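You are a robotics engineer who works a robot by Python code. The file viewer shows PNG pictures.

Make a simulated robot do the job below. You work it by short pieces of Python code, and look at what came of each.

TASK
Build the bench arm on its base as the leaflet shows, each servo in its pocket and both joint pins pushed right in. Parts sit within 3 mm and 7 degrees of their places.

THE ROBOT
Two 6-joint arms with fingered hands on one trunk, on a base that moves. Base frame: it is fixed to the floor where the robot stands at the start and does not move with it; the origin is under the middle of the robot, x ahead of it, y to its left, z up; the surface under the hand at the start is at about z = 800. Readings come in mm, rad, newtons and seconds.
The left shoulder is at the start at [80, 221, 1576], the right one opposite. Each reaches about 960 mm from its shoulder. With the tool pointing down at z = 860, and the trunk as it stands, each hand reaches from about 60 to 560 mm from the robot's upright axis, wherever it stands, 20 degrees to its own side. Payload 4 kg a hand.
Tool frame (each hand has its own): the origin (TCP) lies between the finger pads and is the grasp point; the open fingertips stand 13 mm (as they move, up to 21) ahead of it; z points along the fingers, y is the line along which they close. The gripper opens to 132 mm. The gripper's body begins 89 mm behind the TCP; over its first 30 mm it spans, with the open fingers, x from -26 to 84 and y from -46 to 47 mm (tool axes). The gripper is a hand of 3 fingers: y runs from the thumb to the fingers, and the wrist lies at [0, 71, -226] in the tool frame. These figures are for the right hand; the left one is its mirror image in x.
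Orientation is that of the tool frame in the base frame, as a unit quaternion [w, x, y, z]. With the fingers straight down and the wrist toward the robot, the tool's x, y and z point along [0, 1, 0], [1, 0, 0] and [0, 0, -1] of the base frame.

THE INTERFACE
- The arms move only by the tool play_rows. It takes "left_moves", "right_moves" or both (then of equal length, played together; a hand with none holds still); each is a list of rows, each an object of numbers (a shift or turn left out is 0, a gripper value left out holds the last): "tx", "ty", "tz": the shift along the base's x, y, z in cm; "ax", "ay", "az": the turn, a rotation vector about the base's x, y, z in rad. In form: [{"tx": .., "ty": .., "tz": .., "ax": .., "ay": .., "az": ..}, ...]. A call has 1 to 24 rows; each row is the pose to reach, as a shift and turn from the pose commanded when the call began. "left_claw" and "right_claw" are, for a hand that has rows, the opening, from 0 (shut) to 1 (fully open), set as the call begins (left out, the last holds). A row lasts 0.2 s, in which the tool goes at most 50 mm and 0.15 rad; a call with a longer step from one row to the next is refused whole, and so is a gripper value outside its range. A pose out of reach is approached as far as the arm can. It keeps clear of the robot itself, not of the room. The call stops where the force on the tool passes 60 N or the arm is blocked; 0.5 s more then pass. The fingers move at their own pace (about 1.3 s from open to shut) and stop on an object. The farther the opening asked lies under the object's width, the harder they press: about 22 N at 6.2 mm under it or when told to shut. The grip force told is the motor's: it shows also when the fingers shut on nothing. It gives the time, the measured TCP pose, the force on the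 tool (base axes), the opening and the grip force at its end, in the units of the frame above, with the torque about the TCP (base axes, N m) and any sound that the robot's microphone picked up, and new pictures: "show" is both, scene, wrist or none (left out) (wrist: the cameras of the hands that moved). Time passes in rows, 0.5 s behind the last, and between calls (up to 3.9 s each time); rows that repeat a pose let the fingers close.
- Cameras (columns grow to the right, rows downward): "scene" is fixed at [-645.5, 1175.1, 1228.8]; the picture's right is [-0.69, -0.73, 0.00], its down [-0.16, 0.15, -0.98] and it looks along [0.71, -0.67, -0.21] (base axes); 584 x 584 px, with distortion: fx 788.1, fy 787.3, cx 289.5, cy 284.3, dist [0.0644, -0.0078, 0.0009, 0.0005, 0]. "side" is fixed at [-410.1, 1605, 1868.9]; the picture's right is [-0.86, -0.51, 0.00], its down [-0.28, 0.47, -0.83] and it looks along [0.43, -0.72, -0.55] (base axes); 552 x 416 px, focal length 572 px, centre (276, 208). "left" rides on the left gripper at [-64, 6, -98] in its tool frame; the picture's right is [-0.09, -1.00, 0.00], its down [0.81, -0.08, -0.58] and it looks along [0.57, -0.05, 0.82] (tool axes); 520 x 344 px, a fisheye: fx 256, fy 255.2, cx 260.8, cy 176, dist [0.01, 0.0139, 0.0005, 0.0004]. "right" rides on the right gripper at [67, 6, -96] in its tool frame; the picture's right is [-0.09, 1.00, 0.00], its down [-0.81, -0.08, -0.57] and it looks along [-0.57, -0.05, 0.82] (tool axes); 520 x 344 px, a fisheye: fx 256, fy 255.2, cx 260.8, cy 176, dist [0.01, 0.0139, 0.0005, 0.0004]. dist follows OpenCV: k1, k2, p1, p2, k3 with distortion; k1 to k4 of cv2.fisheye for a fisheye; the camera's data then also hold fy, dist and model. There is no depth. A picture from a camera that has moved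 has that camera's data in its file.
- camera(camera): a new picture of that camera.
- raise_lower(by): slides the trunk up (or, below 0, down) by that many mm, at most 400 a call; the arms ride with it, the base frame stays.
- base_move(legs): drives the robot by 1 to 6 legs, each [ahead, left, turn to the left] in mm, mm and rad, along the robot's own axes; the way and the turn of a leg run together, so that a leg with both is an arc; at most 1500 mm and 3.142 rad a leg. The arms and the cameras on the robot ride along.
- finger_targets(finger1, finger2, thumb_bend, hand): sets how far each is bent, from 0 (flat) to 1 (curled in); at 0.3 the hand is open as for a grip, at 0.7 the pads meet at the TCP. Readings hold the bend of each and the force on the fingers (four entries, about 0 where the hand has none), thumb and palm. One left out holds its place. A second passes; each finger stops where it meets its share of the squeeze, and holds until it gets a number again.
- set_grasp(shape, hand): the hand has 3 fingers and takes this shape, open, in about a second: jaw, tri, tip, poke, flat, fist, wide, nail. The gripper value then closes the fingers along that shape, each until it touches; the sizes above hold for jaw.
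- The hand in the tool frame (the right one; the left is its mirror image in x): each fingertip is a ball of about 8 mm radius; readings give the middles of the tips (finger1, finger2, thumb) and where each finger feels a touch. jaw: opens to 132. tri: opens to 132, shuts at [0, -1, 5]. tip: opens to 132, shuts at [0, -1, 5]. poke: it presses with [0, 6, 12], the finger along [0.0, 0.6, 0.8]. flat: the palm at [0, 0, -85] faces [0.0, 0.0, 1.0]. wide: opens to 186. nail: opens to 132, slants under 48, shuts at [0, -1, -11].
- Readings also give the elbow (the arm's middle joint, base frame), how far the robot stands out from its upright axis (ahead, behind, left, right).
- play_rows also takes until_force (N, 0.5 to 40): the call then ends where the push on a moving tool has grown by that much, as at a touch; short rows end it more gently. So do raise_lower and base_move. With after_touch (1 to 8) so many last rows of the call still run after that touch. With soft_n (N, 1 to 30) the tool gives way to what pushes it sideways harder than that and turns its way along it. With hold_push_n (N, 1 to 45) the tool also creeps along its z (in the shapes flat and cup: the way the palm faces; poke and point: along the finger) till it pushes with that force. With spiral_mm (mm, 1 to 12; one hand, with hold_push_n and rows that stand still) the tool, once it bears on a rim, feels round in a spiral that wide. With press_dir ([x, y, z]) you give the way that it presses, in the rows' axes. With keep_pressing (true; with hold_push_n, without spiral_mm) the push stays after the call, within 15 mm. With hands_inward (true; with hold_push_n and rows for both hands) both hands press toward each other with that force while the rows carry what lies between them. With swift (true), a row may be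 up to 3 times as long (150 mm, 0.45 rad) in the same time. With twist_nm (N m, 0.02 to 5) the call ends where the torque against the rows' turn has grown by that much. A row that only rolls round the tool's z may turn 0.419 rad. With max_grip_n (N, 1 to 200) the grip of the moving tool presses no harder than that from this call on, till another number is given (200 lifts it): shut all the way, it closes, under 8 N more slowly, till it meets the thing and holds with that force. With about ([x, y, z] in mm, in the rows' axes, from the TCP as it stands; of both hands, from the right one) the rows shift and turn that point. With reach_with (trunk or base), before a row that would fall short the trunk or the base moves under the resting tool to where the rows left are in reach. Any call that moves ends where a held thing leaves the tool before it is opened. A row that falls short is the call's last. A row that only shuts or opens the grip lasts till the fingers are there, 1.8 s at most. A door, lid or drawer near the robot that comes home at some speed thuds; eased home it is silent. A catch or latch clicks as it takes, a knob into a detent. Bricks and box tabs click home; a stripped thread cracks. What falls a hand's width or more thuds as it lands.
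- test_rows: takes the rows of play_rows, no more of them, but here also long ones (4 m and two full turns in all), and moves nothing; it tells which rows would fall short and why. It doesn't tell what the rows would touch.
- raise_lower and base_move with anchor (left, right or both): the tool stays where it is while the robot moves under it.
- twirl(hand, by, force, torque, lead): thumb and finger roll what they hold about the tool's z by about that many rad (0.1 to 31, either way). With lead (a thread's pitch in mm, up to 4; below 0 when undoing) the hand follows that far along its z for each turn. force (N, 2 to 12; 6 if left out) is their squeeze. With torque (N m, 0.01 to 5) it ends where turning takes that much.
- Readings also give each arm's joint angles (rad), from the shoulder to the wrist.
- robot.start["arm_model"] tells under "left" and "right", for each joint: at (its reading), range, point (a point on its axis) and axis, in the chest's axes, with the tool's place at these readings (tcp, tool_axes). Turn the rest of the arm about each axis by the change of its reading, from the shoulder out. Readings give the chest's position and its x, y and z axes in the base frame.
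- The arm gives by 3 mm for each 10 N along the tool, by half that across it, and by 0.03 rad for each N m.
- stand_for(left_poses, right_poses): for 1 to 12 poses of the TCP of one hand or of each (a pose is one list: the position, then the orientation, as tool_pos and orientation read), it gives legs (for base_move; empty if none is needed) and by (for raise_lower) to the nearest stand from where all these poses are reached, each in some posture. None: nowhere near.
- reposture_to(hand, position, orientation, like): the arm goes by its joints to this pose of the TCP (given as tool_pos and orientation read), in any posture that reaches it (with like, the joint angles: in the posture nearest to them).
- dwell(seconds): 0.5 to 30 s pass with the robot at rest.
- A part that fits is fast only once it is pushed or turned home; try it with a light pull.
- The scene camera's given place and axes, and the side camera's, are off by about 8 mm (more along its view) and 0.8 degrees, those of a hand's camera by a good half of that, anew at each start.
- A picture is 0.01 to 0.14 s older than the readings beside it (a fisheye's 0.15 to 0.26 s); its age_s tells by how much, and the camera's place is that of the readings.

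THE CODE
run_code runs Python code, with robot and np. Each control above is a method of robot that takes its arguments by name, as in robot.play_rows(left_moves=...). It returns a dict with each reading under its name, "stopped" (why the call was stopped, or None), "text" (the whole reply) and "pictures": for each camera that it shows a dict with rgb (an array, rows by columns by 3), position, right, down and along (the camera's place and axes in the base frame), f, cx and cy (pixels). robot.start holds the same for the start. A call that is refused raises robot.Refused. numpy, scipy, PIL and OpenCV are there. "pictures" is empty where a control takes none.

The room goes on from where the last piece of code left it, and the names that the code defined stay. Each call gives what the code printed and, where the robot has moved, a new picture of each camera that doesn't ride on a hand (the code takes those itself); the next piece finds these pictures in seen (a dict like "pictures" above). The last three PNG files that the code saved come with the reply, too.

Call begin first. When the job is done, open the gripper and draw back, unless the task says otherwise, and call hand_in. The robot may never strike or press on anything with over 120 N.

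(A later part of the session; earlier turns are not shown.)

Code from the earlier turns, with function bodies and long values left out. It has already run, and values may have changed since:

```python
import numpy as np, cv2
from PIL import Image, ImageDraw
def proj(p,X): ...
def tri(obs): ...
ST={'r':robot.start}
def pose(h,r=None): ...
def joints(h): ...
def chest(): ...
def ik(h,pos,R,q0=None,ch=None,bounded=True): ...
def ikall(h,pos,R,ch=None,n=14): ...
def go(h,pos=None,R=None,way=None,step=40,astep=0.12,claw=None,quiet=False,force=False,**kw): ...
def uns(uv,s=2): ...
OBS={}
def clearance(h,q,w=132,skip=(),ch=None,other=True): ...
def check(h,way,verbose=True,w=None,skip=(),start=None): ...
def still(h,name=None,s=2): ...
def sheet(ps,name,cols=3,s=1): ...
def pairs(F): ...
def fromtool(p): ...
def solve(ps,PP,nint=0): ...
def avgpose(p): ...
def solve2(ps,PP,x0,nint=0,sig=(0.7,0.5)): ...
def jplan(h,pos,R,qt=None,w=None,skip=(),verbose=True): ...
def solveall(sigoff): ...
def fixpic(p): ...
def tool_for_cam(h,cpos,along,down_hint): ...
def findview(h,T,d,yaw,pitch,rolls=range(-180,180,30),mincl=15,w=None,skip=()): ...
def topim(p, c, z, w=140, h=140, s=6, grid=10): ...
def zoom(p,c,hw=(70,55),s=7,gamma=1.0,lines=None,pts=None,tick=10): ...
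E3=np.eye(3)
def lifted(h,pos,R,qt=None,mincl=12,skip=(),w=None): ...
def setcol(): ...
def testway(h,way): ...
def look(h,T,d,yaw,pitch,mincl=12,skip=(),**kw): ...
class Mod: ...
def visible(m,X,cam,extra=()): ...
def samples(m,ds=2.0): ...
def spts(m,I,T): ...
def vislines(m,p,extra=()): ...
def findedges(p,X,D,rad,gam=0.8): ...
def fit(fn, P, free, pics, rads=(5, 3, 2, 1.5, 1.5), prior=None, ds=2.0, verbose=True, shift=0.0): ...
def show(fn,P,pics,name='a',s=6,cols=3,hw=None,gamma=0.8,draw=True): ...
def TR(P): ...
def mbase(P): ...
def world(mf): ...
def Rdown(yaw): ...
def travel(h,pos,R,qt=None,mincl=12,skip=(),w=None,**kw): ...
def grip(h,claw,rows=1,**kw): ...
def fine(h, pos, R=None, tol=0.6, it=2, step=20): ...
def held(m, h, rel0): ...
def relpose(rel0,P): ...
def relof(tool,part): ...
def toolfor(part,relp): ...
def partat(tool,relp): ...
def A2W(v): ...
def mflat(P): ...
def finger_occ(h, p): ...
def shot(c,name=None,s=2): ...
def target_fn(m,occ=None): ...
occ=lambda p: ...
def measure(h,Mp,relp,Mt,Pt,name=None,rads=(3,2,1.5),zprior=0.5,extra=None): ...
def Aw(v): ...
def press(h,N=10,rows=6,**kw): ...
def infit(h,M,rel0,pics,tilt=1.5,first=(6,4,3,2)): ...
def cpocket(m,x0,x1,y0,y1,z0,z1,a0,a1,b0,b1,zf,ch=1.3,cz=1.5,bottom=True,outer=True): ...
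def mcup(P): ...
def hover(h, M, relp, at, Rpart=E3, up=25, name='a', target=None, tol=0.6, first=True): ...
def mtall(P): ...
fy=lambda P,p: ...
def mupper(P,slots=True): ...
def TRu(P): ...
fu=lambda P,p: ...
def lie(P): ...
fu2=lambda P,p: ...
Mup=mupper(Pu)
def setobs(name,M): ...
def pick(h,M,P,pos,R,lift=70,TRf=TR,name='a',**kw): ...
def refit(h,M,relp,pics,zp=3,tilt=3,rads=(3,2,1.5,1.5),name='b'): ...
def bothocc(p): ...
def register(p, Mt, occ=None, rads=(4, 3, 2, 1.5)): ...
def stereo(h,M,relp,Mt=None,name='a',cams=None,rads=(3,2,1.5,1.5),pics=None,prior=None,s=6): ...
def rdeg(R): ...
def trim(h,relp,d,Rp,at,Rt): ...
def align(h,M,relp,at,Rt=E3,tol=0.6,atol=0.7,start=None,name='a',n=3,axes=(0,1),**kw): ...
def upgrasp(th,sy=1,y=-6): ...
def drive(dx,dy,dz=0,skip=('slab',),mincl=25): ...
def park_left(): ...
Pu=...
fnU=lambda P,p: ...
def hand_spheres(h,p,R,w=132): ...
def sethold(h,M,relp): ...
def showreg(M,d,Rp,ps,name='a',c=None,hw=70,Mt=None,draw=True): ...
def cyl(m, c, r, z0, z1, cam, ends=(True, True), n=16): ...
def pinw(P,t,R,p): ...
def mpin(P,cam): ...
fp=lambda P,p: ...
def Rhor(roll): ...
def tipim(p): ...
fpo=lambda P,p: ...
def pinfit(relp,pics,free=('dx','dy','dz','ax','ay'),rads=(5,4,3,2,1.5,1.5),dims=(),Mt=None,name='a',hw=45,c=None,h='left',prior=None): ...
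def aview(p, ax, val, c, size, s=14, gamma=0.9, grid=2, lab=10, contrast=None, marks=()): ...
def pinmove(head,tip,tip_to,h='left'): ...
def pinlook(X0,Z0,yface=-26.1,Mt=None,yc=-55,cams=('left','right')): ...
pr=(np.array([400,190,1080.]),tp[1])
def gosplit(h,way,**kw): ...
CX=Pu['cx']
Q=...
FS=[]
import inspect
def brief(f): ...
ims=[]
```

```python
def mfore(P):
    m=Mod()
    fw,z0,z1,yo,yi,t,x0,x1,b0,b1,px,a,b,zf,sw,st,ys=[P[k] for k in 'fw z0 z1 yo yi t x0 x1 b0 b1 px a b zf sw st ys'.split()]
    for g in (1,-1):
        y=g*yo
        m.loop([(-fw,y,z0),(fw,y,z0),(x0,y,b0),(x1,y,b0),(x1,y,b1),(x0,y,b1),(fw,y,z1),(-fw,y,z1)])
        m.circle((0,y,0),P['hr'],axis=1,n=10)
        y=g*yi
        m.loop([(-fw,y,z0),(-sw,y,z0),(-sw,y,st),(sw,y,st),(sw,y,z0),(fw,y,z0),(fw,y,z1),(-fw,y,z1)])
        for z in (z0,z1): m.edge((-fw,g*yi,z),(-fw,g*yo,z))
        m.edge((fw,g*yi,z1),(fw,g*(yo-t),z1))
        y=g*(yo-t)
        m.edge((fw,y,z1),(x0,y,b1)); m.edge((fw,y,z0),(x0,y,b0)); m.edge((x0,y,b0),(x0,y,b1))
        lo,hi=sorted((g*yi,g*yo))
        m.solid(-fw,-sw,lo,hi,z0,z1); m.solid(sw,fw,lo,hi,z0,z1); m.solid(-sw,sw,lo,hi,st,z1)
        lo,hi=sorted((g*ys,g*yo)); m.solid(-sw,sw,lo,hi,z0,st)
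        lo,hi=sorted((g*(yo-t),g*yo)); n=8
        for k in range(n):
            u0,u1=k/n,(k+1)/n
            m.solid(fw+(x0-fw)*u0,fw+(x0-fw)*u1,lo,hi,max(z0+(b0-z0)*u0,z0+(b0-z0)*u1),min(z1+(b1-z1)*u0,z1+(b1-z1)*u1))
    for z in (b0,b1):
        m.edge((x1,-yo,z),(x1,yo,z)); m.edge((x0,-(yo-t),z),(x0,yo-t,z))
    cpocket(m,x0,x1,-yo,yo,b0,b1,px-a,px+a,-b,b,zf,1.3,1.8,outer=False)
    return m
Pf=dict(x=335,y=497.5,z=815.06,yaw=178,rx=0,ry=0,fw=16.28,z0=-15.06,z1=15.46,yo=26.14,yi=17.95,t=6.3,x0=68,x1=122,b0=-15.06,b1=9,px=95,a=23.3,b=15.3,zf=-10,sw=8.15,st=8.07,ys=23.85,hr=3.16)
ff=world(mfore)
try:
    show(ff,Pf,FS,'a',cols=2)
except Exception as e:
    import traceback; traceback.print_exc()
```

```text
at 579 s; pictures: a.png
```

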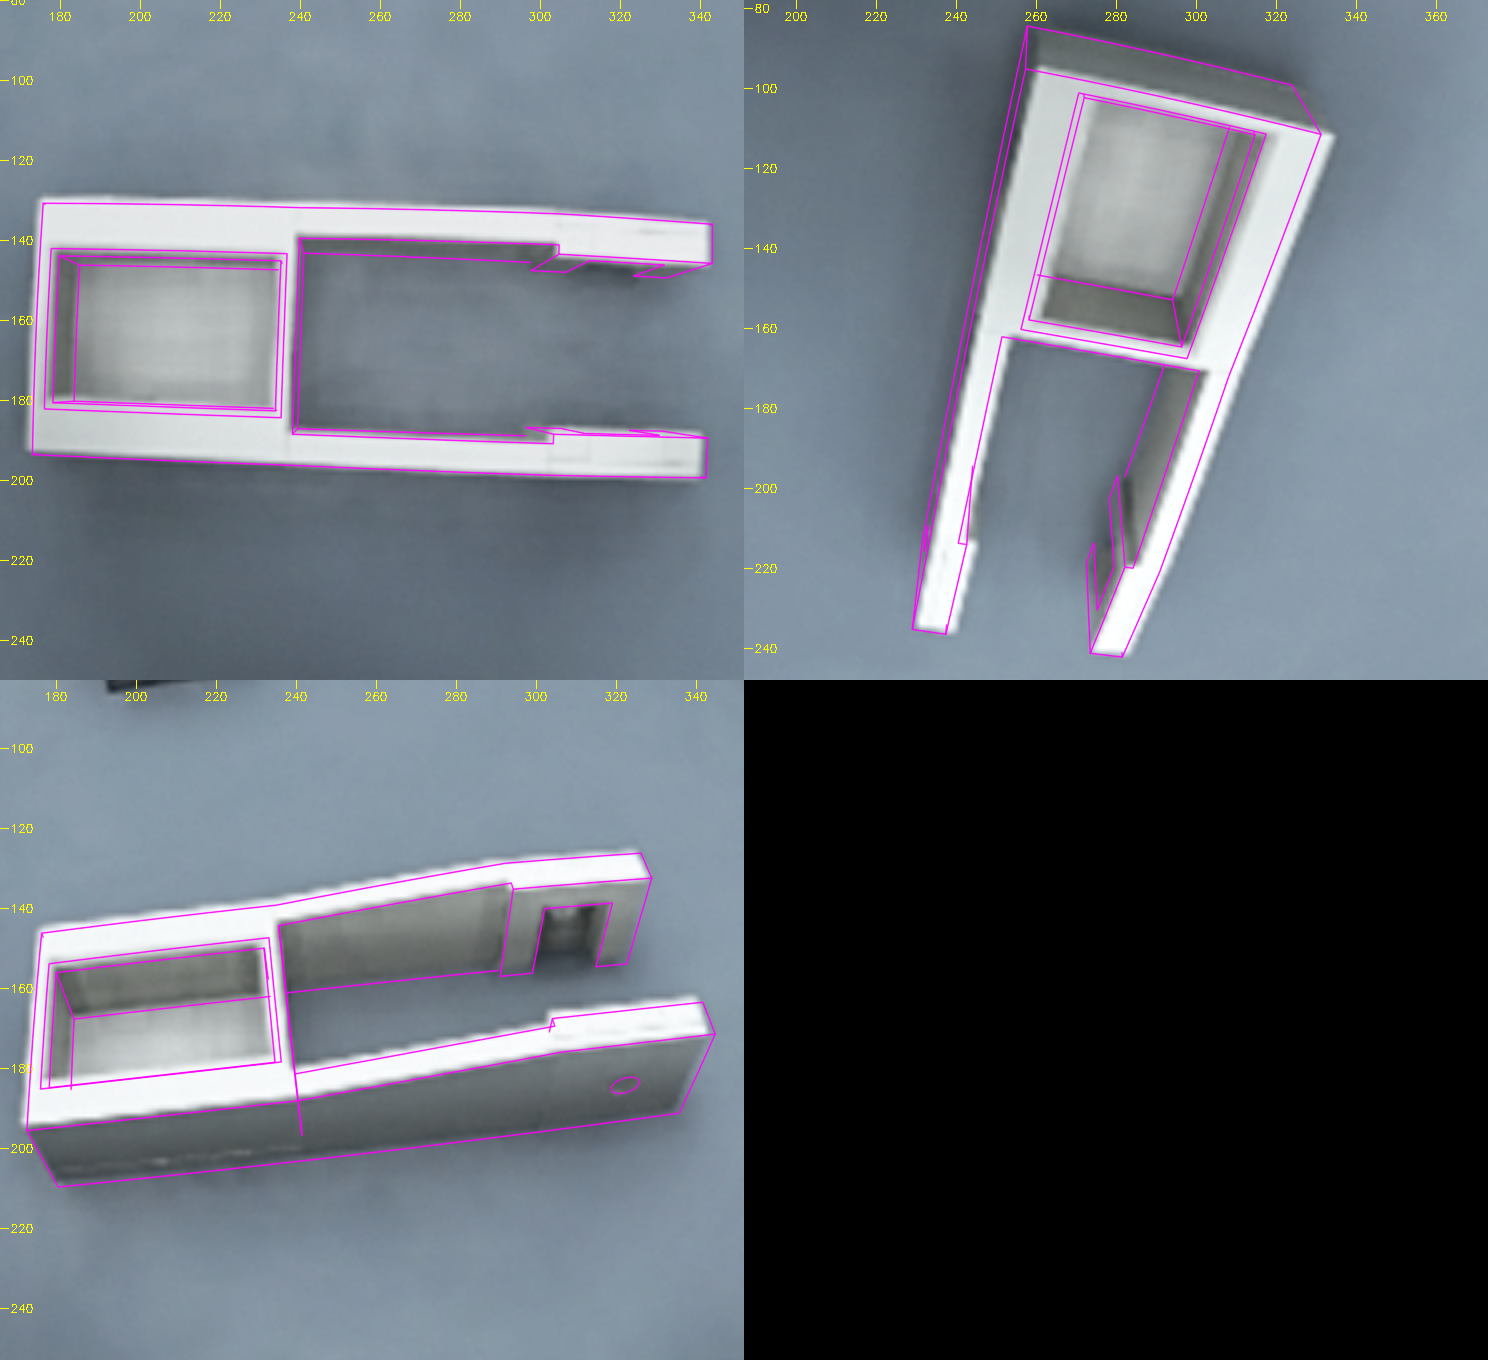

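```python
r=fit(ff,Pf,('x','y','yaw'),FS,rads=(4,3,2),shift=1.0)
print(type(r))
Pf=r if isinstance(r,dict) else r[0]
r=fit(ff,Pf,('x','y','yaw','t','x0','x1','b1','px','a','b','zf','z1','yo','yi','fw'),FS,rads=(3,2,1.5,1.5),shift=1.0)
Pf=r if isinstance(r,dict) else r[0]
print({k:round(float(v),2) for k,v in Pf.items()})
show(ff,Pf,FS,'a',cols=2)
```

```text
x=334.25(0.3) y=498.24(0.3) yaw=177.62(0.0) | n 1731 med 0.35
<class 'dict'>
x=334.56(0.4) y=498.54(0.3) yaw=177.60(0.1) t=6.71(0.1) x0=68.01(0.2) x1=122.14(0.2) b1=9.02(0.2) px=95.15(0.2) a=23.14(0.1) b=15.25(0.1) zf=-10.77(0.4) z1=15.00(0.3) yo=26.54(0.1) yi=17.17(0.1) fw=16.06(0.2) | n 1618 med 0.18
{'x': 334.56, 'y': 498.54, 'z': 815.06, 'yaw': 177.6, 'rx': 0.0, 'ry': 0.0, 'fw': 16.06, 'z0': -15.06, 'z1': 15.0, 'yo': 26.54, 'yi': 17.17, 't': 6.71, 'x0': 68.01, 'x1': 122.14, 'b0': -15.06, 'b1': 9.02, 'px': 95.15, 'a': 23.14, 'b': 15.25, 'zf': -10.77, 'sw': 8.15, 'st': 8.07, 'ys': 23.85, 'hr': 3.16}
at 579 s; pictures: a.png
```

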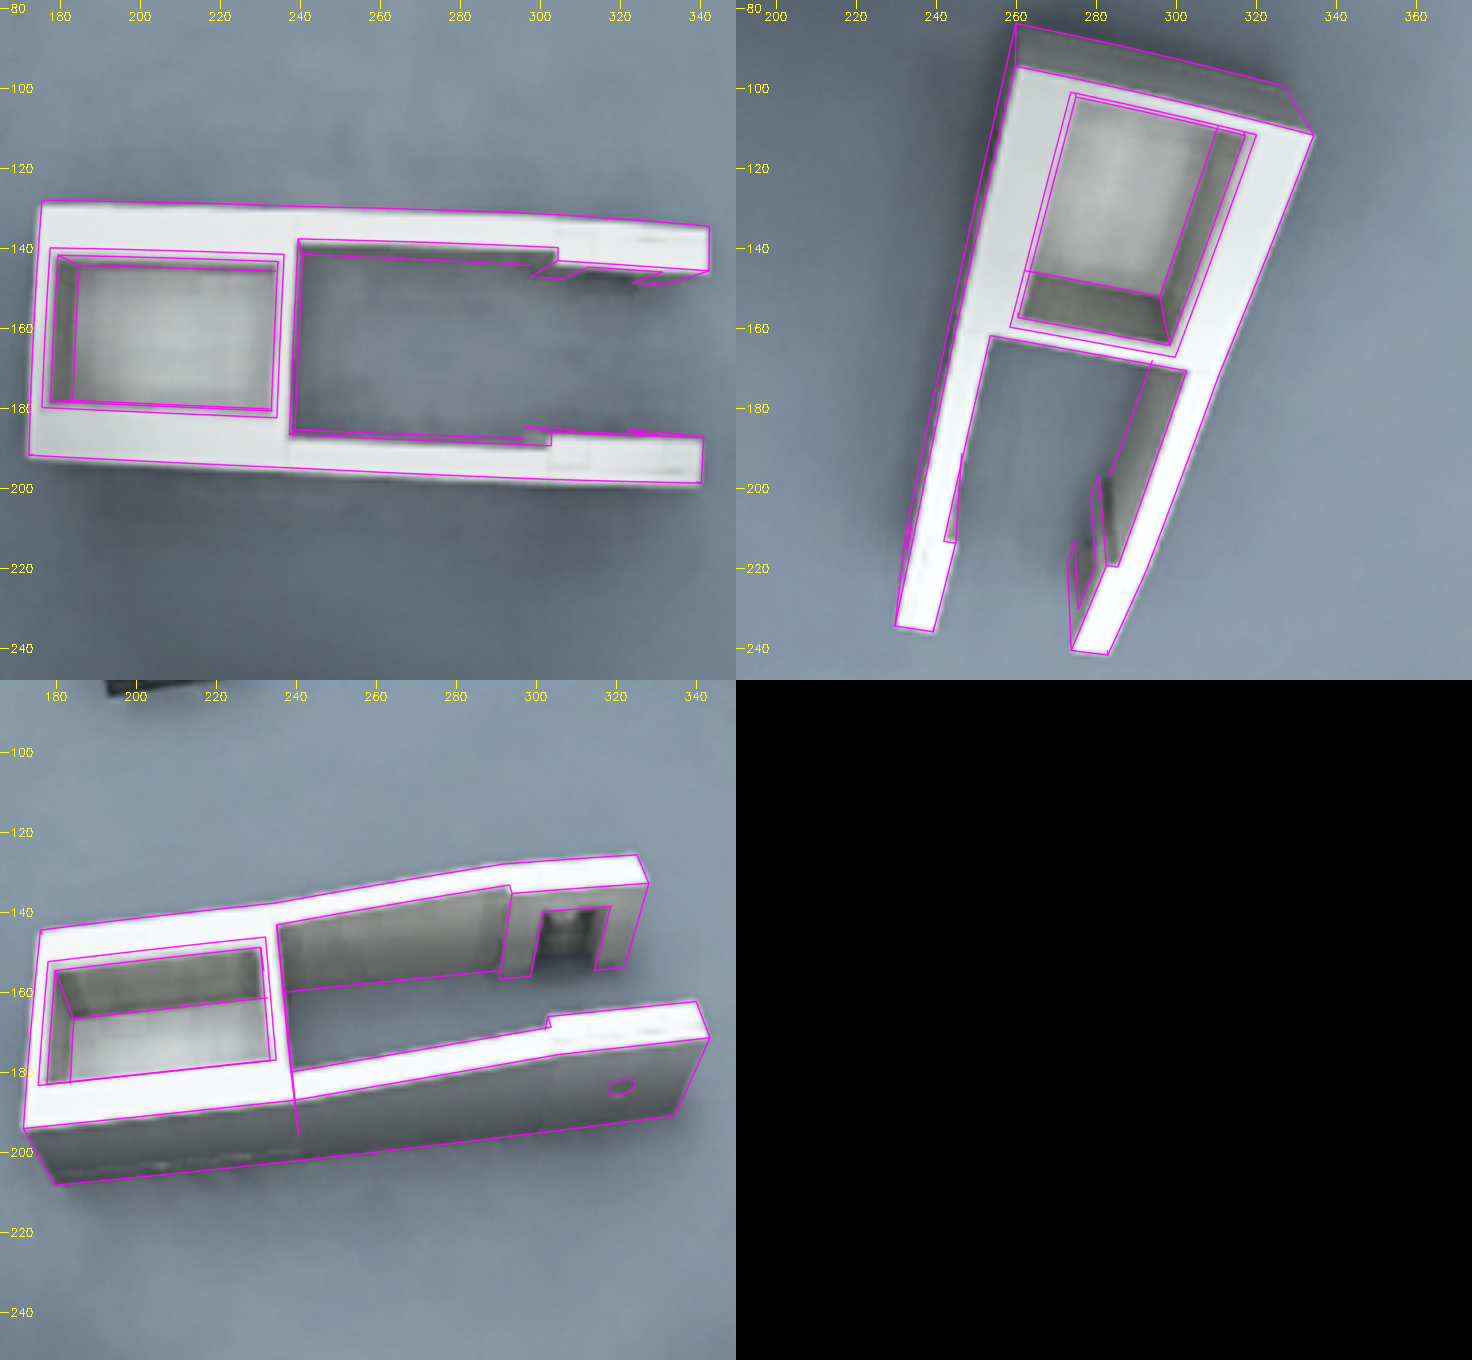

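```python
Mfore=mfore(Pf)
print(chest())
print(pose('left'),pose('right'))
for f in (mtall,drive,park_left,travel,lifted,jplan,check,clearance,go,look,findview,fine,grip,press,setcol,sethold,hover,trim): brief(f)
print({k:(np.round(v[0]),np.round(v[2])) for k,v in OBS.items() if '#' not in k})
print([k for k in OBS if '#' in k][:40])
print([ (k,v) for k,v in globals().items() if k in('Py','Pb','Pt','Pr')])
print(robot.start['arm_model']['right'])
```

```text
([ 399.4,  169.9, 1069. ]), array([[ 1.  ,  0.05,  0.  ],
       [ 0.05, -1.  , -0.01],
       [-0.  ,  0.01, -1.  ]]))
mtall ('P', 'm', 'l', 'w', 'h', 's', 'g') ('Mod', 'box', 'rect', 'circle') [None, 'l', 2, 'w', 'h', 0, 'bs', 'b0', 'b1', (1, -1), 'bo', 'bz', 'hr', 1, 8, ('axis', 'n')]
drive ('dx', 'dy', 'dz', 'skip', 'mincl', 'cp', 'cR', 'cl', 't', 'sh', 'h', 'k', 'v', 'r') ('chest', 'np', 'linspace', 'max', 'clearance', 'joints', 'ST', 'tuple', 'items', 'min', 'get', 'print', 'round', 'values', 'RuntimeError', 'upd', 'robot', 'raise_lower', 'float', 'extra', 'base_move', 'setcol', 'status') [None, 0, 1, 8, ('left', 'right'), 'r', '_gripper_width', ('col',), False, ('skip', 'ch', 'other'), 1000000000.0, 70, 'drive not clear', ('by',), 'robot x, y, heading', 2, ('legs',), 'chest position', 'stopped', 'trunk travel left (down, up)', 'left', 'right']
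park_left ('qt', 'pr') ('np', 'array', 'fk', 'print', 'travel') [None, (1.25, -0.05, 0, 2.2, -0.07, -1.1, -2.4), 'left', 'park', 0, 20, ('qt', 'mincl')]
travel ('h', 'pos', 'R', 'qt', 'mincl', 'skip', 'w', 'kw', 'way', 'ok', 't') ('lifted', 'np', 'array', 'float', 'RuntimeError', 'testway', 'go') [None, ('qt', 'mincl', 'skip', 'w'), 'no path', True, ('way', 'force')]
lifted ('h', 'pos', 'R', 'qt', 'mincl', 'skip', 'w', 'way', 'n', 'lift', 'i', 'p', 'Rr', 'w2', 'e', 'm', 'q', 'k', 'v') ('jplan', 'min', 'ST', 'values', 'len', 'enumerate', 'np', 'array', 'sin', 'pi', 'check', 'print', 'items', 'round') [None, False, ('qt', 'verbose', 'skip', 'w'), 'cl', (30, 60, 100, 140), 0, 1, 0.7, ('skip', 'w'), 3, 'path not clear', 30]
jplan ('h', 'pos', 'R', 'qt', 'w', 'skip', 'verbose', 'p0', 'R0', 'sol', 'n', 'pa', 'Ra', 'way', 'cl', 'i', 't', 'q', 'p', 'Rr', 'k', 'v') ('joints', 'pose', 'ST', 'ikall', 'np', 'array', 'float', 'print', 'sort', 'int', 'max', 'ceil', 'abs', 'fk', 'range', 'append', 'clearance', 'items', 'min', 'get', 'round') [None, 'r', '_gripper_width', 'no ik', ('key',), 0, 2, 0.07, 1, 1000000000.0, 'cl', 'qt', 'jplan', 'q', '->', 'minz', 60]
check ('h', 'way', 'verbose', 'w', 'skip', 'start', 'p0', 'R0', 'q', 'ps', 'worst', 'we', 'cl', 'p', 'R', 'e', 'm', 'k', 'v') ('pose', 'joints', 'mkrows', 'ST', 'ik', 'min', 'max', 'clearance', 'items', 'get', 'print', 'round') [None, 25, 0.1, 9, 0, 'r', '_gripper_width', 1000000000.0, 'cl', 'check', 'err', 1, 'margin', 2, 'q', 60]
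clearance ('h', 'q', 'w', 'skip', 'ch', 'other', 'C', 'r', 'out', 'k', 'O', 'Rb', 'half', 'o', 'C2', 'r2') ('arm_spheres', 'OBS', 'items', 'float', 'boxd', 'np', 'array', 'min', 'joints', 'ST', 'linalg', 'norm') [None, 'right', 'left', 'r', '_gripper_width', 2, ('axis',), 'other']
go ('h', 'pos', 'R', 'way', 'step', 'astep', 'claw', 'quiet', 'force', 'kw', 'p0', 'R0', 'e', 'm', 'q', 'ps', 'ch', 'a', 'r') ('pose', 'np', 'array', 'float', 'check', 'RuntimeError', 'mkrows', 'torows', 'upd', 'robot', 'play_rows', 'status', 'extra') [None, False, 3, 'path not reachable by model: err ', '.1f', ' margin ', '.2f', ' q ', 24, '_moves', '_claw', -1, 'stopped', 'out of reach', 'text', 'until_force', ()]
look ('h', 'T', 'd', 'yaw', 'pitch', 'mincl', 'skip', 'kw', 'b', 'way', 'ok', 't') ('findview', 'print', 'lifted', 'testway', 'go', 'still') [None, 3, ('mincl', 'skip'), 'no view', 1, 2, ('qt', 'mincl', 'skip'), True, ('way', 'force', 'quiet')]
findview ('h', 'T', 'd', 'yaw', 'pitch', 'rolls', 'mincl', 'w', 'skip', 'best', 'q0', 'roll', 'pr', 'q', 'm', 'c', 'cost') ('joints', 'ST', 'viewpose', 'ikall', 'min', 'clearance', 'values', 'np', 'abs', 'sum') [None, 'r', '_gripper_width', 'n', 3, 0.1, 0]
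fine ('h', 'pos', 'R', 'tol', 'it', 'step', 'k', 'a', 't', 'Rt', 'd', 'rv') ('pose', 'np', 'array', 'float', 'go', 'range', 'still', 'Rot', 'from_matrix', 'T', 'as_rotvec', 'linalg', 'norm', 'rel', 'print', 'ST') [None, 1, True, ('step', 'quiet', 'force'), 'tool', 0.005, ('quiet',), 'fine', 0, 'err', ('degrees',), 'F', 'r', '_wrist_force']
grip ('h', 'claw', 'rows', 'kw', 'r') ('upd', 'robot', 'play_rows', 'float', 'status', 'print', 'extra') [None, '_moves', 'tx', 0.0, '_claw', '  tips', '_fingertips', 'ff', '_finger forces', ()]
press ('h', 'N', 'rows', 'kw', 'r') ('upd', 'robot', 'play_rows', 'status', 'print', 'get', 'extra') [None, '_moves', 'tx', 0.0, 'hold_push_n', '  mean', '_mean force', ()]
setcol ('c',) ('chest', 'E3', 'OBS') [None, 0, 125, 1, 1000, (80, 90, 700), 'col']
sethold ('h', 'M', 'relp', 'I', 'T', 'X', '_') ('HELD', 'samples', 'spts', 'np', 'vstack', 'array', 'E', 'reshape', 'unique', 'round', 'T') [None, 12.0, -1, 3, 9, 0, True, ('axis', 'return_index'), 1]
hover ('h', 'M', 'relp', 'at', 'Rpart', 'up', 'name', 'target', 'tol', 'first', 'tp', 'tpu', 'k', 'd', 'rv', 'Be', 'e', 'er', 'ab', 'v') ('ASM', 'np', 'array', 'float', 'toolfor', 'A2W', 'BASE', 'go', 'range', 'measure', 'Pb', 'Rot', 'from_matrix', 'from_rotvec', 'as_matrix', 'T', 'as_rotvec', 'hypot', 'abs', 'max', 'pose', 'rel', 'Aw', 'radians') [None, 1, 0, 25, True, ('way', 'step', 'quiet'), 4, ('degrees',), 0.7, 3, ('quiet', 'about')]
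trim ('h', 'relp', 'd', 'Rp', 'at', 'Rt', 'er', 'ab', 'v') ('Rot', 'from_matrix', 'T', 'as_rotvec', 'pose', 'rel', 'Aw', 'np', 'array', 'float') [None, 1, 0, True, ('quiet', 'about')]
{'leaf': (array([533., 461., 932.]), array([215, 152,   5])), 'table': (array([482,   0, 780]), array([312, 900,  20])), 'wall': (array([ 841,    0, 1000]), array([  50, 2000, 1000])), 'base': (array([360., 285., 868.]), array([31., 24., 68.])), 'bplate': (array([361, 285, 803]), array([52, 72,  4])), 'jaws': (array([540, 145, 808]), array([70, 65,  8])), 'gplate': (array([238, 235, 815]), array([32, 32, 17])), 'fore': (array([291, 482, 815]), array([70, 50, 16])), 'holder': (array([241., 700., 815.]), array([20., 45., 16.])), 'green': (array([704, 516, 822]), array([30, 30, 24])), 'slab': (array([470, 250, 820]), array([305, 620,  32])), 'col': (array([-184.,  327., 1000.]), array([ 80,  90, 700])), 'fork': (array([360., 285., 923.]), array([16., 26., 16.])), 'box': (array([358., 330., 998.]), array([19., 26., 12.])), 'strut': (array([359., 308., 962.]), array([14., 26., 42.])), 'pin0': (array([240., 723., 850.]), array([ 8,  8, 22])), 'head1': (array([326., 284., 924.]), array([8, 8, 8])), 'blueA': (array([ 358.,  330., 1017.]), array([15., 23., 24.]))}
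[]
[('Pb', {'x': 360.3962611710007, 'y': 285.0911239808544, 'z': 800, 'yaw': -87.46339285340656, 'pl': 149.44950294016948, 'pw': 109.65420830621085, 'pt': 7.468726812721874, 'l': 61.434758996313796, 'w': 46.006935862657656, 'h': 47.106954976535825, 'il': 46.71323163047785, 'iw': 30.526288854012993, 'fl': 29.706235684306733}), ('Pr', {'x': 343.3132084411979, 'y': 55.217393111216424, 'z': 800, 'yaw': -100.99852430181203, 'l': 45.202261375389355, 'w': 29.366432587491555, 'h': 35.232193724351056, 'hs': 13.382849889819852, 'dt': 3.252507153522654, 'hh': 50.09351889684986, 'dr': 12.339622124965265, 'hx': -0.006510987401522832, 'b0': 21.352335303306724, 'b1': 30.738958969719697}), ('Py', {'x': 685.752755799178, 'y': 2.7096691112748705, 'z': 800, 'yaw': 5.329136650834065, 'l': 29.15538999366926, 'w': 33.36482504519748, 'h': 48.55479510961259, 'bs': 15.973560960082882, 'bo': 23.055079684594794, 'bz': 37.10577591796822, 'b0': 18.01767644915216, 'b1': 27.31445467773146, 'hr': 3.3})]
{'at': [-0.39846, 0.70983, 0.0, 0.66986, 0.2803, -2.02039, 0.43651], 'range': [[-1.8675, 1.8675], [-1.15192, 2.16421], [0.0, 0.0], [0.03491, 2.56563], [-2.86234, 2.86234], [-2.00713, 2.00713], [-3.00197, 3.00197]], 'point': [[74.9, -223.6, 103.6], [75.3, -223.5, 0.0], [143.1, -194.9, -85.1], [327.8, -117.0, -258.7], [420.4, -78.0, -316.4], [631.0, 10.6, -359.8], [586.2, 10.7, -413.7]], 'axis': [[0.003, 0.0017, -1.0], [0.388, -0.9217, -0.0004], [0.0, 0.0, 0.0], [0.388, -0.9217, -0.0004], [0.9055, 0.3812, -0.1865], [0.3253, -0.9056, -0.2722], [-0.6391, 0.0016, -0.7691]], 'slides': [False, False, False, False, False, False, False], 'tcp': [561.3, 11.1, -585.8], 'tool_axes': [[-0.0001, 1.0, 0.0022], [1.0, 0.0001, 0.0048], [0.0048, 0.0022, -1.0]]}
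at 579 s; pictures: none, as the robot has not moved
```

```python
cp,cR=chest(); print(cp,np.round(cR,3)); print(pose('left')[0])
def chat(x,y,z): # chest for a stand at x,y, chest height z
    return (np.array([x+(cp[0]-STAND[0]),y+(cp[1]-STAND[1]),z]),cR)
print([k for k in ST['r'].keys()])
print(ST['r'].get('robot x, y, heading'))
```

```text
[ -60.7  328.4 1571.2] [[ 1. -0.  0.]
 [ 0.  1. -0.]
 [-0.  0.  1.]]
[273.  435.1 893.1]
['stopped', 'text', 'time', 'left_tool_pos', 'left_orientation', 'left_wrist_force', 'left_mean force', 'left_wrist_torque', 'left_gripper_width', 'left_gripper_force', 'left_shape', 'left_bend', 'left_finger forces', 'left_fingertips', 'left_joint angles', 'left_elbow', 'right_tool_pos', 'right_orientation', 'right_wrist_force', 'right_mean force', 'right_wrist_torque', 'right_gripper_width', 'right_gripper_force', 'right_shape', 'right_bend', 'right_finger forces', 'right_fingertips', 'right_joint angles', 'right_elbow', 'trunk travel left (down, up)', 'robot x, y, heading', 'stands out', 'chest position', 'chest axes', 'pictures']
[-59.8, 329.0, 0.001]
at 579 s; pictures: none, as the robot has not moved
```

```python
def chat(x,y,z): return (np.array([x,y,z],float),E3.copy())
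tf,Rf=TR(Pf)
Gf=np.array([95.,0,2])   # TCP in the forearm frame
ppick=tf+Rf@Gf; Rpick=Rdown(Pf['yaw'])
ZH2=230.3
pplace=A2W(np.array([CX,0,ZH2])+Gf); Rplace=Rdown(-87.46)
print(ppick,pplace)
def lst(h,p,R,ch):
    out=[]
    for s in ikall(h,p,R,ch):
        out.append(s)
    return out
for st in [(-60,329,1571),(-130,430,1571),(-60,400,1571),(-130,329,1571)]:
    print('place',st,[(np.round(s[0],2).tolist(),round(s[1],2)) if isinstance(s,tuple) else np.round(s,2).tolist() for s in lst('right',pplace+[0,0,30],Rplace,chat(*st))])
for st in [(-60,329,1571),(-60,329,1400),(-130,430,1476),(-130,550,1476),(-130,650,1476),(-130,750,1476),(-200,650,1476)]:
    print('pick',st,[(np.round(s[0],2).tolist(),round(s[1],2)) if isinstance(s,tuple) else np.round(s,2).tolist() for s in lst('right',ppick,Rpick,chat(*st))])
```

```text
[239.65 502.53 817.06] [ 362.62  234.99 1032.3 ]
place (-60, 329, 1571) [([-0.17, -0.04, 0.0, 1.99, 0.71, -1.79, 1.91], 0.22), ([-0.16, -0.04, 0.0, 1.99, -2.43, 1.79, -1.23], 0.22)]
place (-130, 430, 1571) [([0.1, 0.13, 0.0, 1.79, 0.75, -1.93, 1.7], 0.07), ([0.1, 0.13, 0.0, 1.79, -2.4, 1.93, -1.44], 0.07)]
place (-60, 400, 1571) [([0.04, -0.05, 0.0, 2.01, 0.75, -1.91, 1.77], 0.09), ([0.04, -0.05, 0.0, 2.01, -2.4, 1.91, -1.37], 0.09)]
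place (-130, 329, 1571) [([-0.14, 0.14, 0.0, 1.78, 0.71, -1.78, 1.87], 0.23), ([-0.14, 0.14, 0.0, 1.78, -2.43, 1.78, -1.27], 0.23)]
pick (-60, 329, 1571) [([-1.21, 0.26, 0.0, 0.89, 2.36, 1.05, 1.62], 0.5), ([-1.21, 0.26, 0.0, 0.89, -0.78, -1.05, -1.52], 0.66)]
pick (-60, 329, 1400) [([-1.21, 0.12, 0.0, 1.59, -0.66, -1.48, -1.91], 0.53), ([-1.21, 0.12, 0.0, 1.59, 2.48, 1.48, 1.23], 0.38)]
pick (-130, 430, 1476) [([-0.93, -0.01, 0.0, 1.52, 2.52, 1.15, 1.13], 0.34), ([-0.93, -0.01, 0.0, 1.52, -0.62, -1.15, -2.02], 0.86)]
pick (-130, 550, 1476) [([-0.68, -0.24, 0.0, 1.75, 2.62, 1.01, 0.89], 0.24), ([-0.68, -0.24, 0.0, 1.75, -0.52, -1.01, -2.25], 0.75)]
pick (-130, 650, 1476) [([-0.34, -0.37, 0.0, 1.85, 2.82, 0.84, 0.52], 0.05), ([-0.34, -0.37, 0.0, 1.85, -0.33, -0.84, -2.62], 0.38)]
pick (-130, 750, 1476) []
pick (-200, 650, 1476) [([-0.26, -0.2, 0.0, 1.71, -0.26, -0.85, -2.73], 0.27)]
at 579 s; pictures: none, as the robot has not moved
```

```python
OBS['fore']=(tf+Rf@np.array([53,0,0]),Rf,np.array([70,27,16]))
p,R=pose('left'); print(p,np.round(R,2))
print(check('left',[(p+[-30,20,80],R)]))
print(ST['cl'])
print(check('left',[(p+[-30,20,80],R),(p+[-60,160,200],R)]))
```

```text
[273.  435.1 893.1] [[-0.15 -0.98  0.16]
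 [-0.32  0.2   0.93]
 [-0.93  0.09 -0.34]]
check left err 0.0 margin 0.3 q [-1.17 -0.11  0.    1.38 -1.18 -1.7  -2.61] {'base': 46, 'slab': 44, 'fork': 47, 'box': 40, 'strut': 40, 'head1': 38, 'blueA': 47}
(3.6689706631661917e-13, 0.30451288207530625, array([-1.17, -0.11,  0.  ,  1.38, -1.18, -1.7 , -2.61]))
{'leaf': 141.86304818925063, 'table': 95.90495663686431, 'wall': 424.04344137371453, 'base': 45.79749579349425, 'bplate': 103.63515813203432, 'jaws': 238.56053149220685, 'gplate': 91.01857599755186, 'fore': 71.83471141751197, 'holder': 206.30768429237776, 'green': 336.8626782037234, 'slab': 43.90495663686431, 'col': 92.26256402651518, 'fork': 46.70706127157972, 'box': 39.59643325746129, 'strut': 40.13986847541452, 'pin0': 251.29419729948557, 'head1': 37.77276513395243, 'blueA': 46.99566710454356, 'other': 96.45117817750173}
check left err 0.0 margin 0.1 q [-1.01 -0.55  0.    2.07 -1.23 -1.64 -2.9 ] {'base': 46, 'slab': 44, 'fork': 47, 'box': 40, 'strut': 40, 'head1': 38, 'blueA': 47}
(4.981321539059805e-08, 0.10035191042494418, array([-1.01, -0.55,  0.  ,  2.07, -1.23, -1.64, -2.9 ]))
at 579 s; pictures: none, as the robot has not moved
```

```python
go('left',way=[(p+[-30,20,80],R),(p+[-45,100,130],R)])
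park_left()
print(pose('left')[0],joints('left'))
p0,R0=pose('right')
for hd in (-135,):
    way=[(np.array([400,170,1150.]),R0),(np.array([260,300,1150.]),Rdown(-110)),(np.array([240,450,1050.]),Rdown(-160)),(ppick+[0,0,90],Rpick),(ppick,Rpick)]
    print(check('right',way,skip=('fore','slab')))
```

```text
left p [ 229.8  536.  1021.6] z [ 0.16  0.93 -0.35] y [-0.97  0.2   0.09] F [0.1, -0.3, 0.3] T [0.02, 0.04, 0.02] w 131.3 gf 0.1 q [-1.098, -0.353, 0.0, 1.74, -1.211, -1.684, -2.747] stop None
  >> left joints allow a turn about the tool's z of: [0.175, -0.698]
park [ 210.17  993.72 1183.34]
left p [ 208.4  994.  1184.2] z [ 0.49  0.3  -0.82] y [ 0.25 -0.95 -0.2 ] F [-0.1, -0.3, -0.8] T [-0.03, -0.01, 0.0] w 131.3 gf 0.2 q [1.257, -0.051, 0.0, 2.218, -0.061, -1.119, -2.416] stop None
  >> left joints allow a turn about the tool's z of: [0.349, -1.222]
[ 208.4  994.  1184.2] [ 1.26 -0.05  0.    2.22 -0.06 -1.12 -2.42]
check right err 172.3 margin 0.0 q [-1.2   0.25  0.    0.89  2.36  1.04  1.62] {'table': 3, 'base': 22, 'bplate': 48, 'fork': 34, 'box': -11, 'strut': -6, 'head1': 38, 'blueA': -10}
(172.27577253319305, 4.440892098500626e-16, array([-1.2 ,  0.25,  0.  ,  0.89,  2.36,  1.04,  1.62]))
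at 589 s; pictures: scene, side
```

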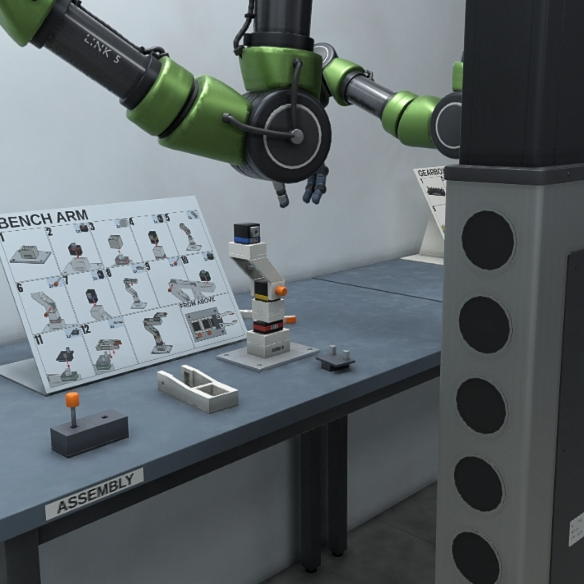

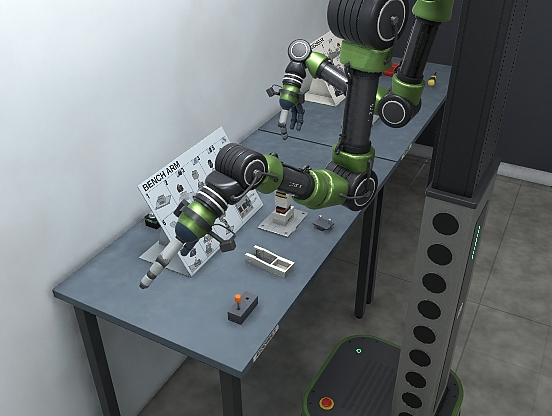

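```python
def best(h,p,R,ch,w=90,skip=('slab','col'),flt=None):
    out=[]
    for q,m in ikall(h,p,R,ch):
        if flt and not flt(q): continue
        c=clearance(h,q,w,skip=skip,ch=ch,other=False)
        out.append((np.round(q,2).tolist(),round(m,2),{k:round(v) for k,v in c.items() if v<70}))
    return out
for st in [(-60,329,1571),(-130,430,1571),(-130,430,1476),(-130,550,1476),(-130,550,1571),(-130,600,1520)]:
    print('pick',st,best('right',ppick,Rpick,chat(*st),skip=('slab','col','fore','table'),flt=lambda q:q[5]<0))
    print('  up',best('right',ppick+[0,0,280],Rpick,chat(*st),skip=('slab','col','fore','table'),flt=lambda q:q[5]<0))
```

```text
pick (-60, 329, 1571) [([-1.21, 0.26, 0.0, 0.89, -0.78, -1.05, -1.52], 0.66, {})]
  up [([-1.21, 0.18, 0.0, 1.84, -0.66, -1.72, -2.1], 0.29, {})]
pick (-130, 430, 1571) [([-0.93, 0.08, 0.0, 1.13, -0.73, -0.91, -1.79], 0.94, {})]
  up [([-0.93, 0.04, 0.0, 2.01, -0.56, -1.6, -2.32], 0.4, {})]
pick (-130, 430, 1476) [([-0.93, -0.01, 0.0, 1.52, -0.62, -1.15, -2.02], 0.86, {})]
  up [([-0.93, 0.17, 0.0, 2.17, -0.58, -1.84, -2.47], 0.16, {})]
pick (-130, 550, 1476) [([-0.68, -0.24, 0.0, 1.75, -0.52, -1.01, -2.25], 0.75, {})]
  up [([-0.68, -0.04, 0.0, 2.42, -0.45, -1.8, -2.66], 0.14, {})]
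pick (-130, 550, 1571) [([-0.68, -0.16, 0.0, 1.38, -0.65, -0.77, -2.05], 0.95, {})]
  up [([-0.68, -0.19, 0.0, 2.25, -0.44, -1.5, -2.52], 0.32, {})]
pick (-130, 600, 1520) [([-0.52, -0.29, 0.0, 1.65, -0.49, -0.81, -2.33], 0.67, {})]
  up [([-0.52, -0.2, 0.0, 2.42, -0.35, -1.61, -2.7], 0.14, {})]
at 589 s; pictures: none, as the robot has not moved
```

```python
qt=ik('right',ppick+[0,0,230],Rpick,np.array([-1.21,0.18,0,1.7,-0.66,-1.6,-2.0]))
print(qt)
qt=qt[0] if isinstance(qt,tuple) else qt
p0,R0=pose('right')
print(check('right',[(p0+[0,0,60],R0)]))
way=lifted('right',ppick+[0,0,230],Rpick,qt=qt,mincl=40)
if way:
    print(len(way),[np.round(w[0]).tolist() for w in way[::4]]); print({k:round(v) for k,v in ST['cl'].items()})
```

```text
(array([-1.2 ,  0.14,  0.  ,  1.74, -0.65, -1.6 , -2.01]), 3.099629296738417e-13, 0.4022632932998558)
check right err 6.6 margin 0.0 q [ 0.01  0.1   0.    2.04  0.78 -2.01  1.91] {}
(6.584760107193525, 2.6705304634333515e-11, array([ 0.01,  0.1 ,  0.  ,  2.04,  0.78, -2.01,  1.91]))
55 [[406.0, 175.0, 1072.0], [433.0, 196.0, 1077.0], [456.0, 225.0, 1084.0], [471.0, 261.0, 1093.0], [478.0, 304.0, 1103.0], [474.0, 349.0, 1110.0], [459.0, 395.0, 1114.0], [435.0, 436.0, 1113.0], [403.0, 471.0, 1108.0], [367.0, 497.0, 1099.0], [330.0, 512.0, 1086.0], [296.0, 518.0, 1073.0], [268.0, 515.0, 1061.0], [247.0, 507.0, 1052.0]]
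{'leaf': 105, 'table': 233, 'wall': 258, 'base': 130, 'bplate': 251, 'jaws': 248, 'gplate': 261, 'fore': 202, 'holder': 245, 'green': 340, 'slab': 181, 'col': 86, 'fork': 131, 'box': 84, 'strut': 93, 'pin0': 249, 'head1': 156, 'blueA': 57, 'other': 51}
at 589 s; pictures: none, as the robot has not moved
```

```python
travel('right',ppick+[0,0,230],Rpick,qt=qt,mincl=40)
grip('right',0.55)
print(check('right',[(ppick+[0,0,50],Rpick)],skip=('slab','fore')))
fine('right',ppick+[0,0,50],Rpick,it=1,step=30)
pr=still('right','right')
fn=lambda P,p: Mfore.moved(*TR(P))+(finger_occ('right',p) if p is not None else Mod())
Q=fit(fn,Pf,('x','y','yaw'),[pr],rads=(5,3,2,1.5))
show(fn,Q,[pr],'a',cols=1)
```

```text
Traceback (most recent call last):
  File "code128", line 2, in <module>
    travel('right',ppick+[0,0,230],Rpick,qt=qt,mincl=40)
    ~~~~~~^^^^^^^^^^^^^^^^^^^^^^^^^^^^^^^^^^^^^^^^^^^^^^
  File "code34", line 6, in travel
    if not ok: raise RuntimeError(t)
               ^^^^^^^^^^^^^^^^^^^^^
RuntimeError: right hand would fall short: row 17, 18, 19, 20, 21, 22, 23, 24 (row 17: joint 6 at its end (1 is at the shoulder); short by 13.0 mm and 2.286 rad; another posture of the arm reaches the last pose; with reach_with the robot looks for a place from which the rows are in reach)
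right fingertips at the last pose, as now bent (base frame): [[205.0, 493.0, 1042.0], [206.0, 517.0, 1042.0], [277.0, 502.0, 1043.0]]
at 589 s; pictures: scene, side
```

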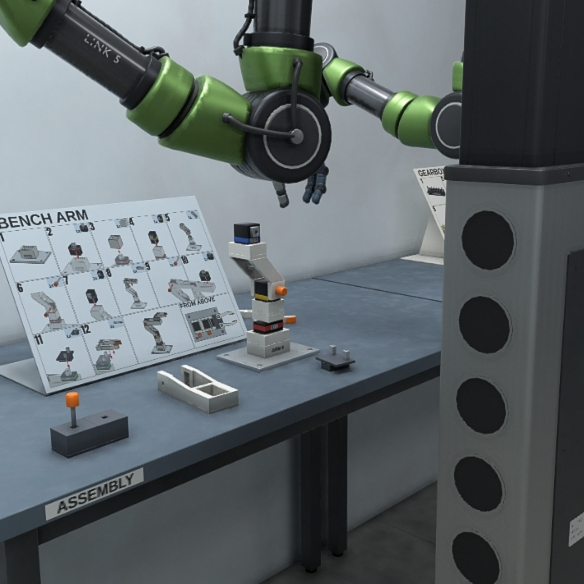

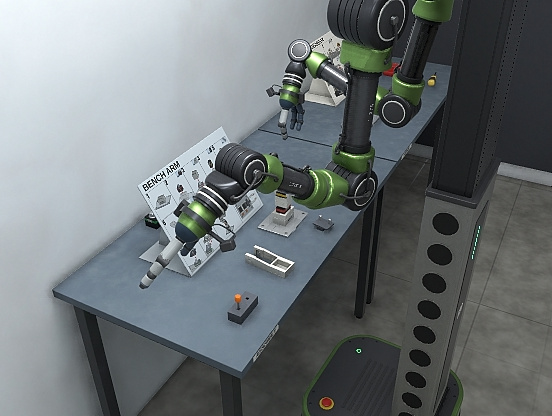

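```python
way=lifted('right',ppick+[0,0,230],Rpick,qt=qt,mincl=40)
gosplit('right',way)
print(pose('right')[0],joints('right'))
```

```text
right p [ 435.8  437.1 1112.7] z [ 0.52  0.55 -0.66] y [0.42 0.51 0.76] F [-0.9, -0.1, 0.2] T [0.01, -0.03, -0.02] w 54.7 gf 0.1 q [-0.627, 0.117, 0.0, 1.892, 0.002, -1.847, -0.213] stop None
  >> right joints allow a turn about the tool's z of: [3.142, -2.618]
right p [ 240.4  502.8 1047. ] z [-0. -0. -1.] y [-1.    0.04  0.  ] F [0.0, -0.6, 0.0] T [-0.03, -0.02, 0.0] w 54.7 gf 0.0 q [-1.203, 0.133, 0.0, 1.751, -0.654, -1.614, -2.018] stop None
  >> right joints allow a turn about the tool's z of: [0.698, -0.873]
[ 240.4  502.8 1047. ] [-1.2   0.13  0.    1.75 -0.65 -1.61 -2.02]
at 603 s; pictures: scene, side
```

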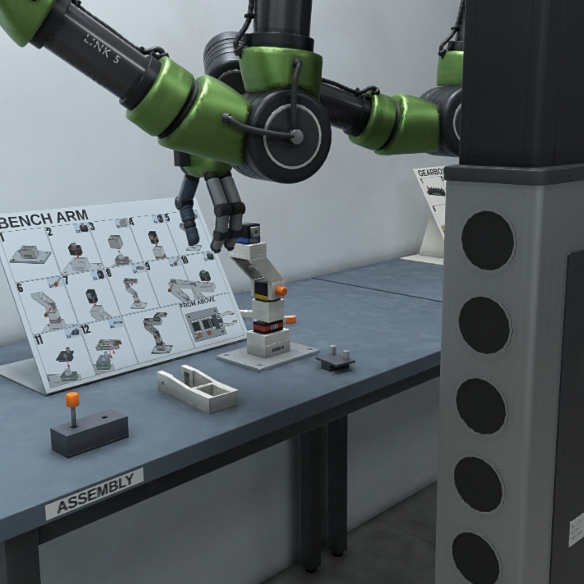

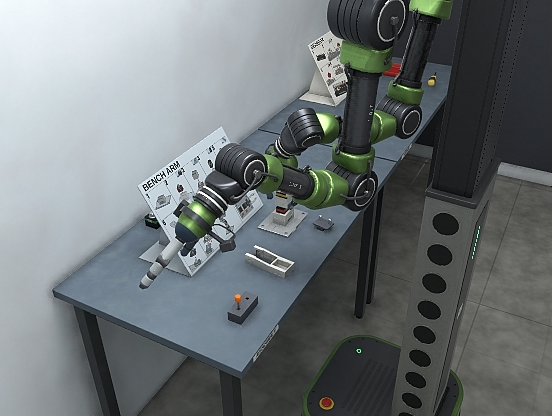

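```python
grip('right',0.55)
print(check('right',[(ppick+[0,0,50],Rpick)],skip=('slab','fore')))
fine('right',ppick+[0,0,50],Rpick,it=1,step=30)
pr=still('right')
fn=lambda P,p: Mfore.moved(*TR(P))+(finger_occ('right',p) if p is not None else Mod())
Q=fit(fn,Pf,('x','y','yaw'),[pr],rads=(5,3,2,1.5))
show(fn,Q,[pr],'a',cols=1)
```

```text
right p [ 240.4  502.5 1046.7] z [-0. -0. -1.] y [-1.    0.04  0.  ] F [-0.5, 0.3, -0.5] T [0.02, 0.01, 0.0] w 72.1 gf 0.1 q [-1.201, 0.129, 0.0, 1.754, -0.651, -1.611, -2.019] stop None
  tips [[12.0, 44.6, 5.8], [-11.9, 43.8, 5.8], [0.4, -45.6, 4.7]] ff [0.1, 0.0, 0.0, 0.0, 0.0, 0.0]
  >> right joints allow a turn about the tool's z of: [0.698, -0.873]
check right err 0.0 margin 0.45 q [-1.2   0.17  0.    1.16 -0.72 -1.18 -1.67] {'table': 53, 'other': 40}
(2.625546844454826e-10, 0.4546580732595822, array([-1.2 ,  0.17,  0.  ,  1.16, -0.72, -1.18, -1.67]))
fine right [239.52 503.21 866.37] err [ 0.12 -0.69  0.69] [-0.18  0.19  0.4 ] F [0.2, 0.8, 0.5]
x=334.80(0.1) y=498.39(0.1) yaw=177.75(0.1) | n 444 med 0.17
at 608 s; pictures: scene, side, a.png
```

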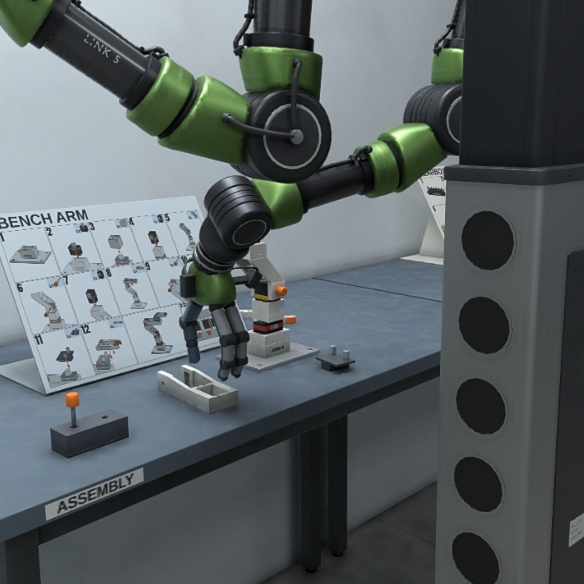

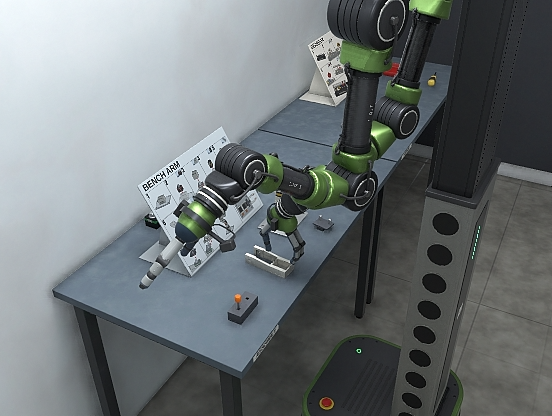

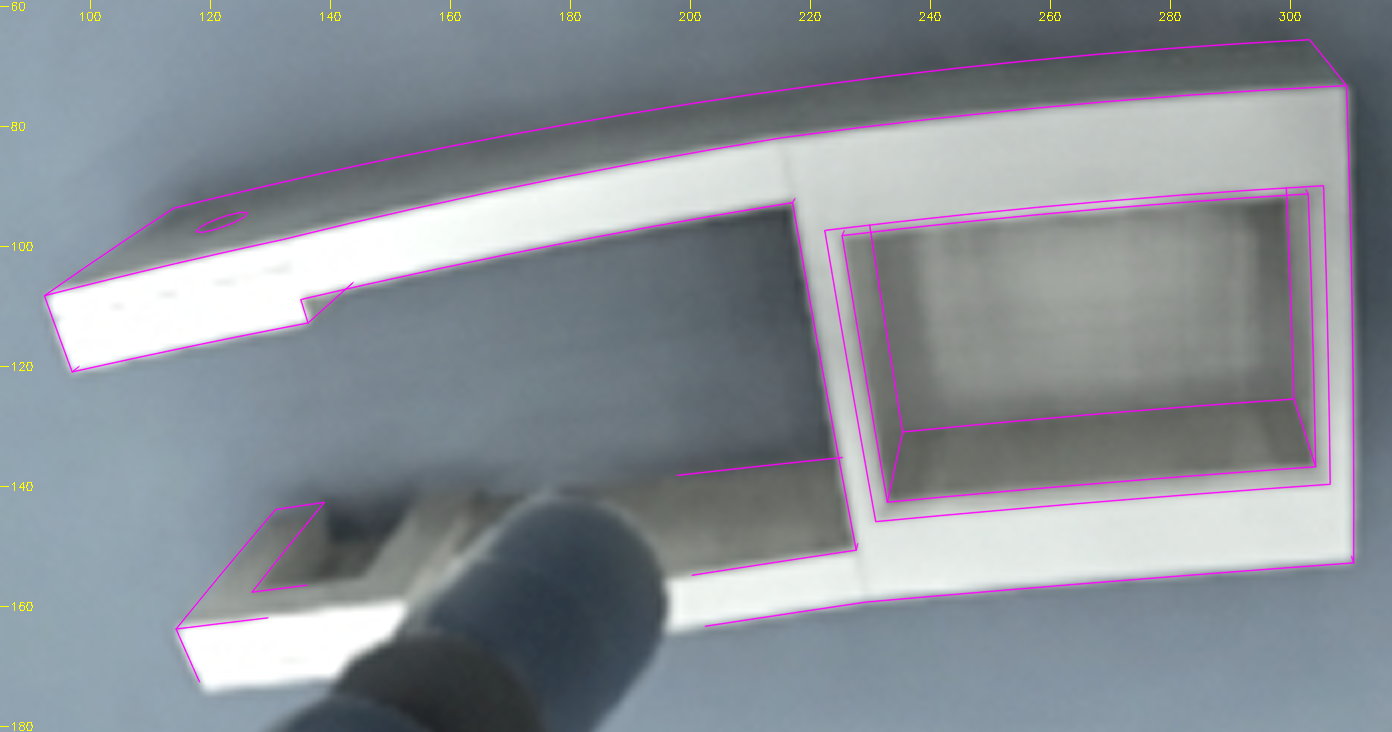

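```python
Pf.update({k:Q[k] for k in('x','y','yaw')})
tf,Rf=TR(Pf)
ppick=tf+Rf@np.array([95.5,0,3.0]); Rpick=Rdown(Pf['yaw'])
go('right',ppick+[0,0,22],Rpick,step=15,quiet=True,force=True)
go('right',ppick+[0,0,1],Rpick,step=8,until_force=8,force=True)
relF,Q,pic=pick('right',Mfore,Pf,ppick,Rpick,lift=60)
del OBS['fore']
print(relF[0],rdeg(relF[1]))
```

```text
right p [237.7 502.7 819.7] z [-0.01 -0.01 -1.  ] y [-1.    0.04  0.01] F [-0.6, -1.1, 0.2] T [0.0, -0.02, 0.0] w 72.6 gf 0.1 q [-1.206, 0.237, 0.0, 0.925, -0.771, -1.059, -1.538] stop None
  >> right joints allow a turn about the tool's z of: [1.047, -1.047]
fine right [240.29 501.02 817.65] err [-0.92  1.12  0.41] [0.03 0.03 0.05] F [-0.8, 0.3, -0.7]
x=334.06(0.1) y=497.53(0.1) yaw=177.69(0.1) | n 414 med 0.22
part in tool [ -0.28 -93.83   2.65]
right p [240.3 500.5 817.4] z [ 0.  0. -1.] y [-1.    0.04  0.  ] F [-0.4, 0.4, -1.1] T [-0.01, 0.03, 0.01] w 49.2 gf 22.7 q [-1.203, 0.237, 0.0, 0.92, -0.78, -1.049, -1.531] stop None
  tips [[11.9, 32.5, 5.7], [-12.8, 32.9, 4.9], [-0.1, -31.9, 2.4]] ff [10.6, 10.9, 0.0, 0.1, 21.4, 0.0]
  >> right joints allow a turn about the tool's z of: [1.047, -1.047]
right p [240.5 502.3 877.6] z [ 0.  0. -1.] y [-1.    0.04  0.  ] F [-0.4, 0.3, -0.5] T [0.01, 0.01, -0.02] w 49.2 gf 22.0 q [-1.203, 0.152, 0.0, 1.227, -0.709, -1.213, -1.696] stop None
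  >> right joints allow a turn about the tool's z of: [5.061, -0.873]
dx=-0.26(0.1) dy=-0.71(0.2) dz=0.87(0.3) ax=0.47(0.2) ay=0.06(0.2) az=0.38(0.1) | n 390 med 0.24
[ -0.98 -94.09   1.78] [-127.45 -126.63    0.47]
at 617 s; pictures: scene, side, a.png, b.png
```

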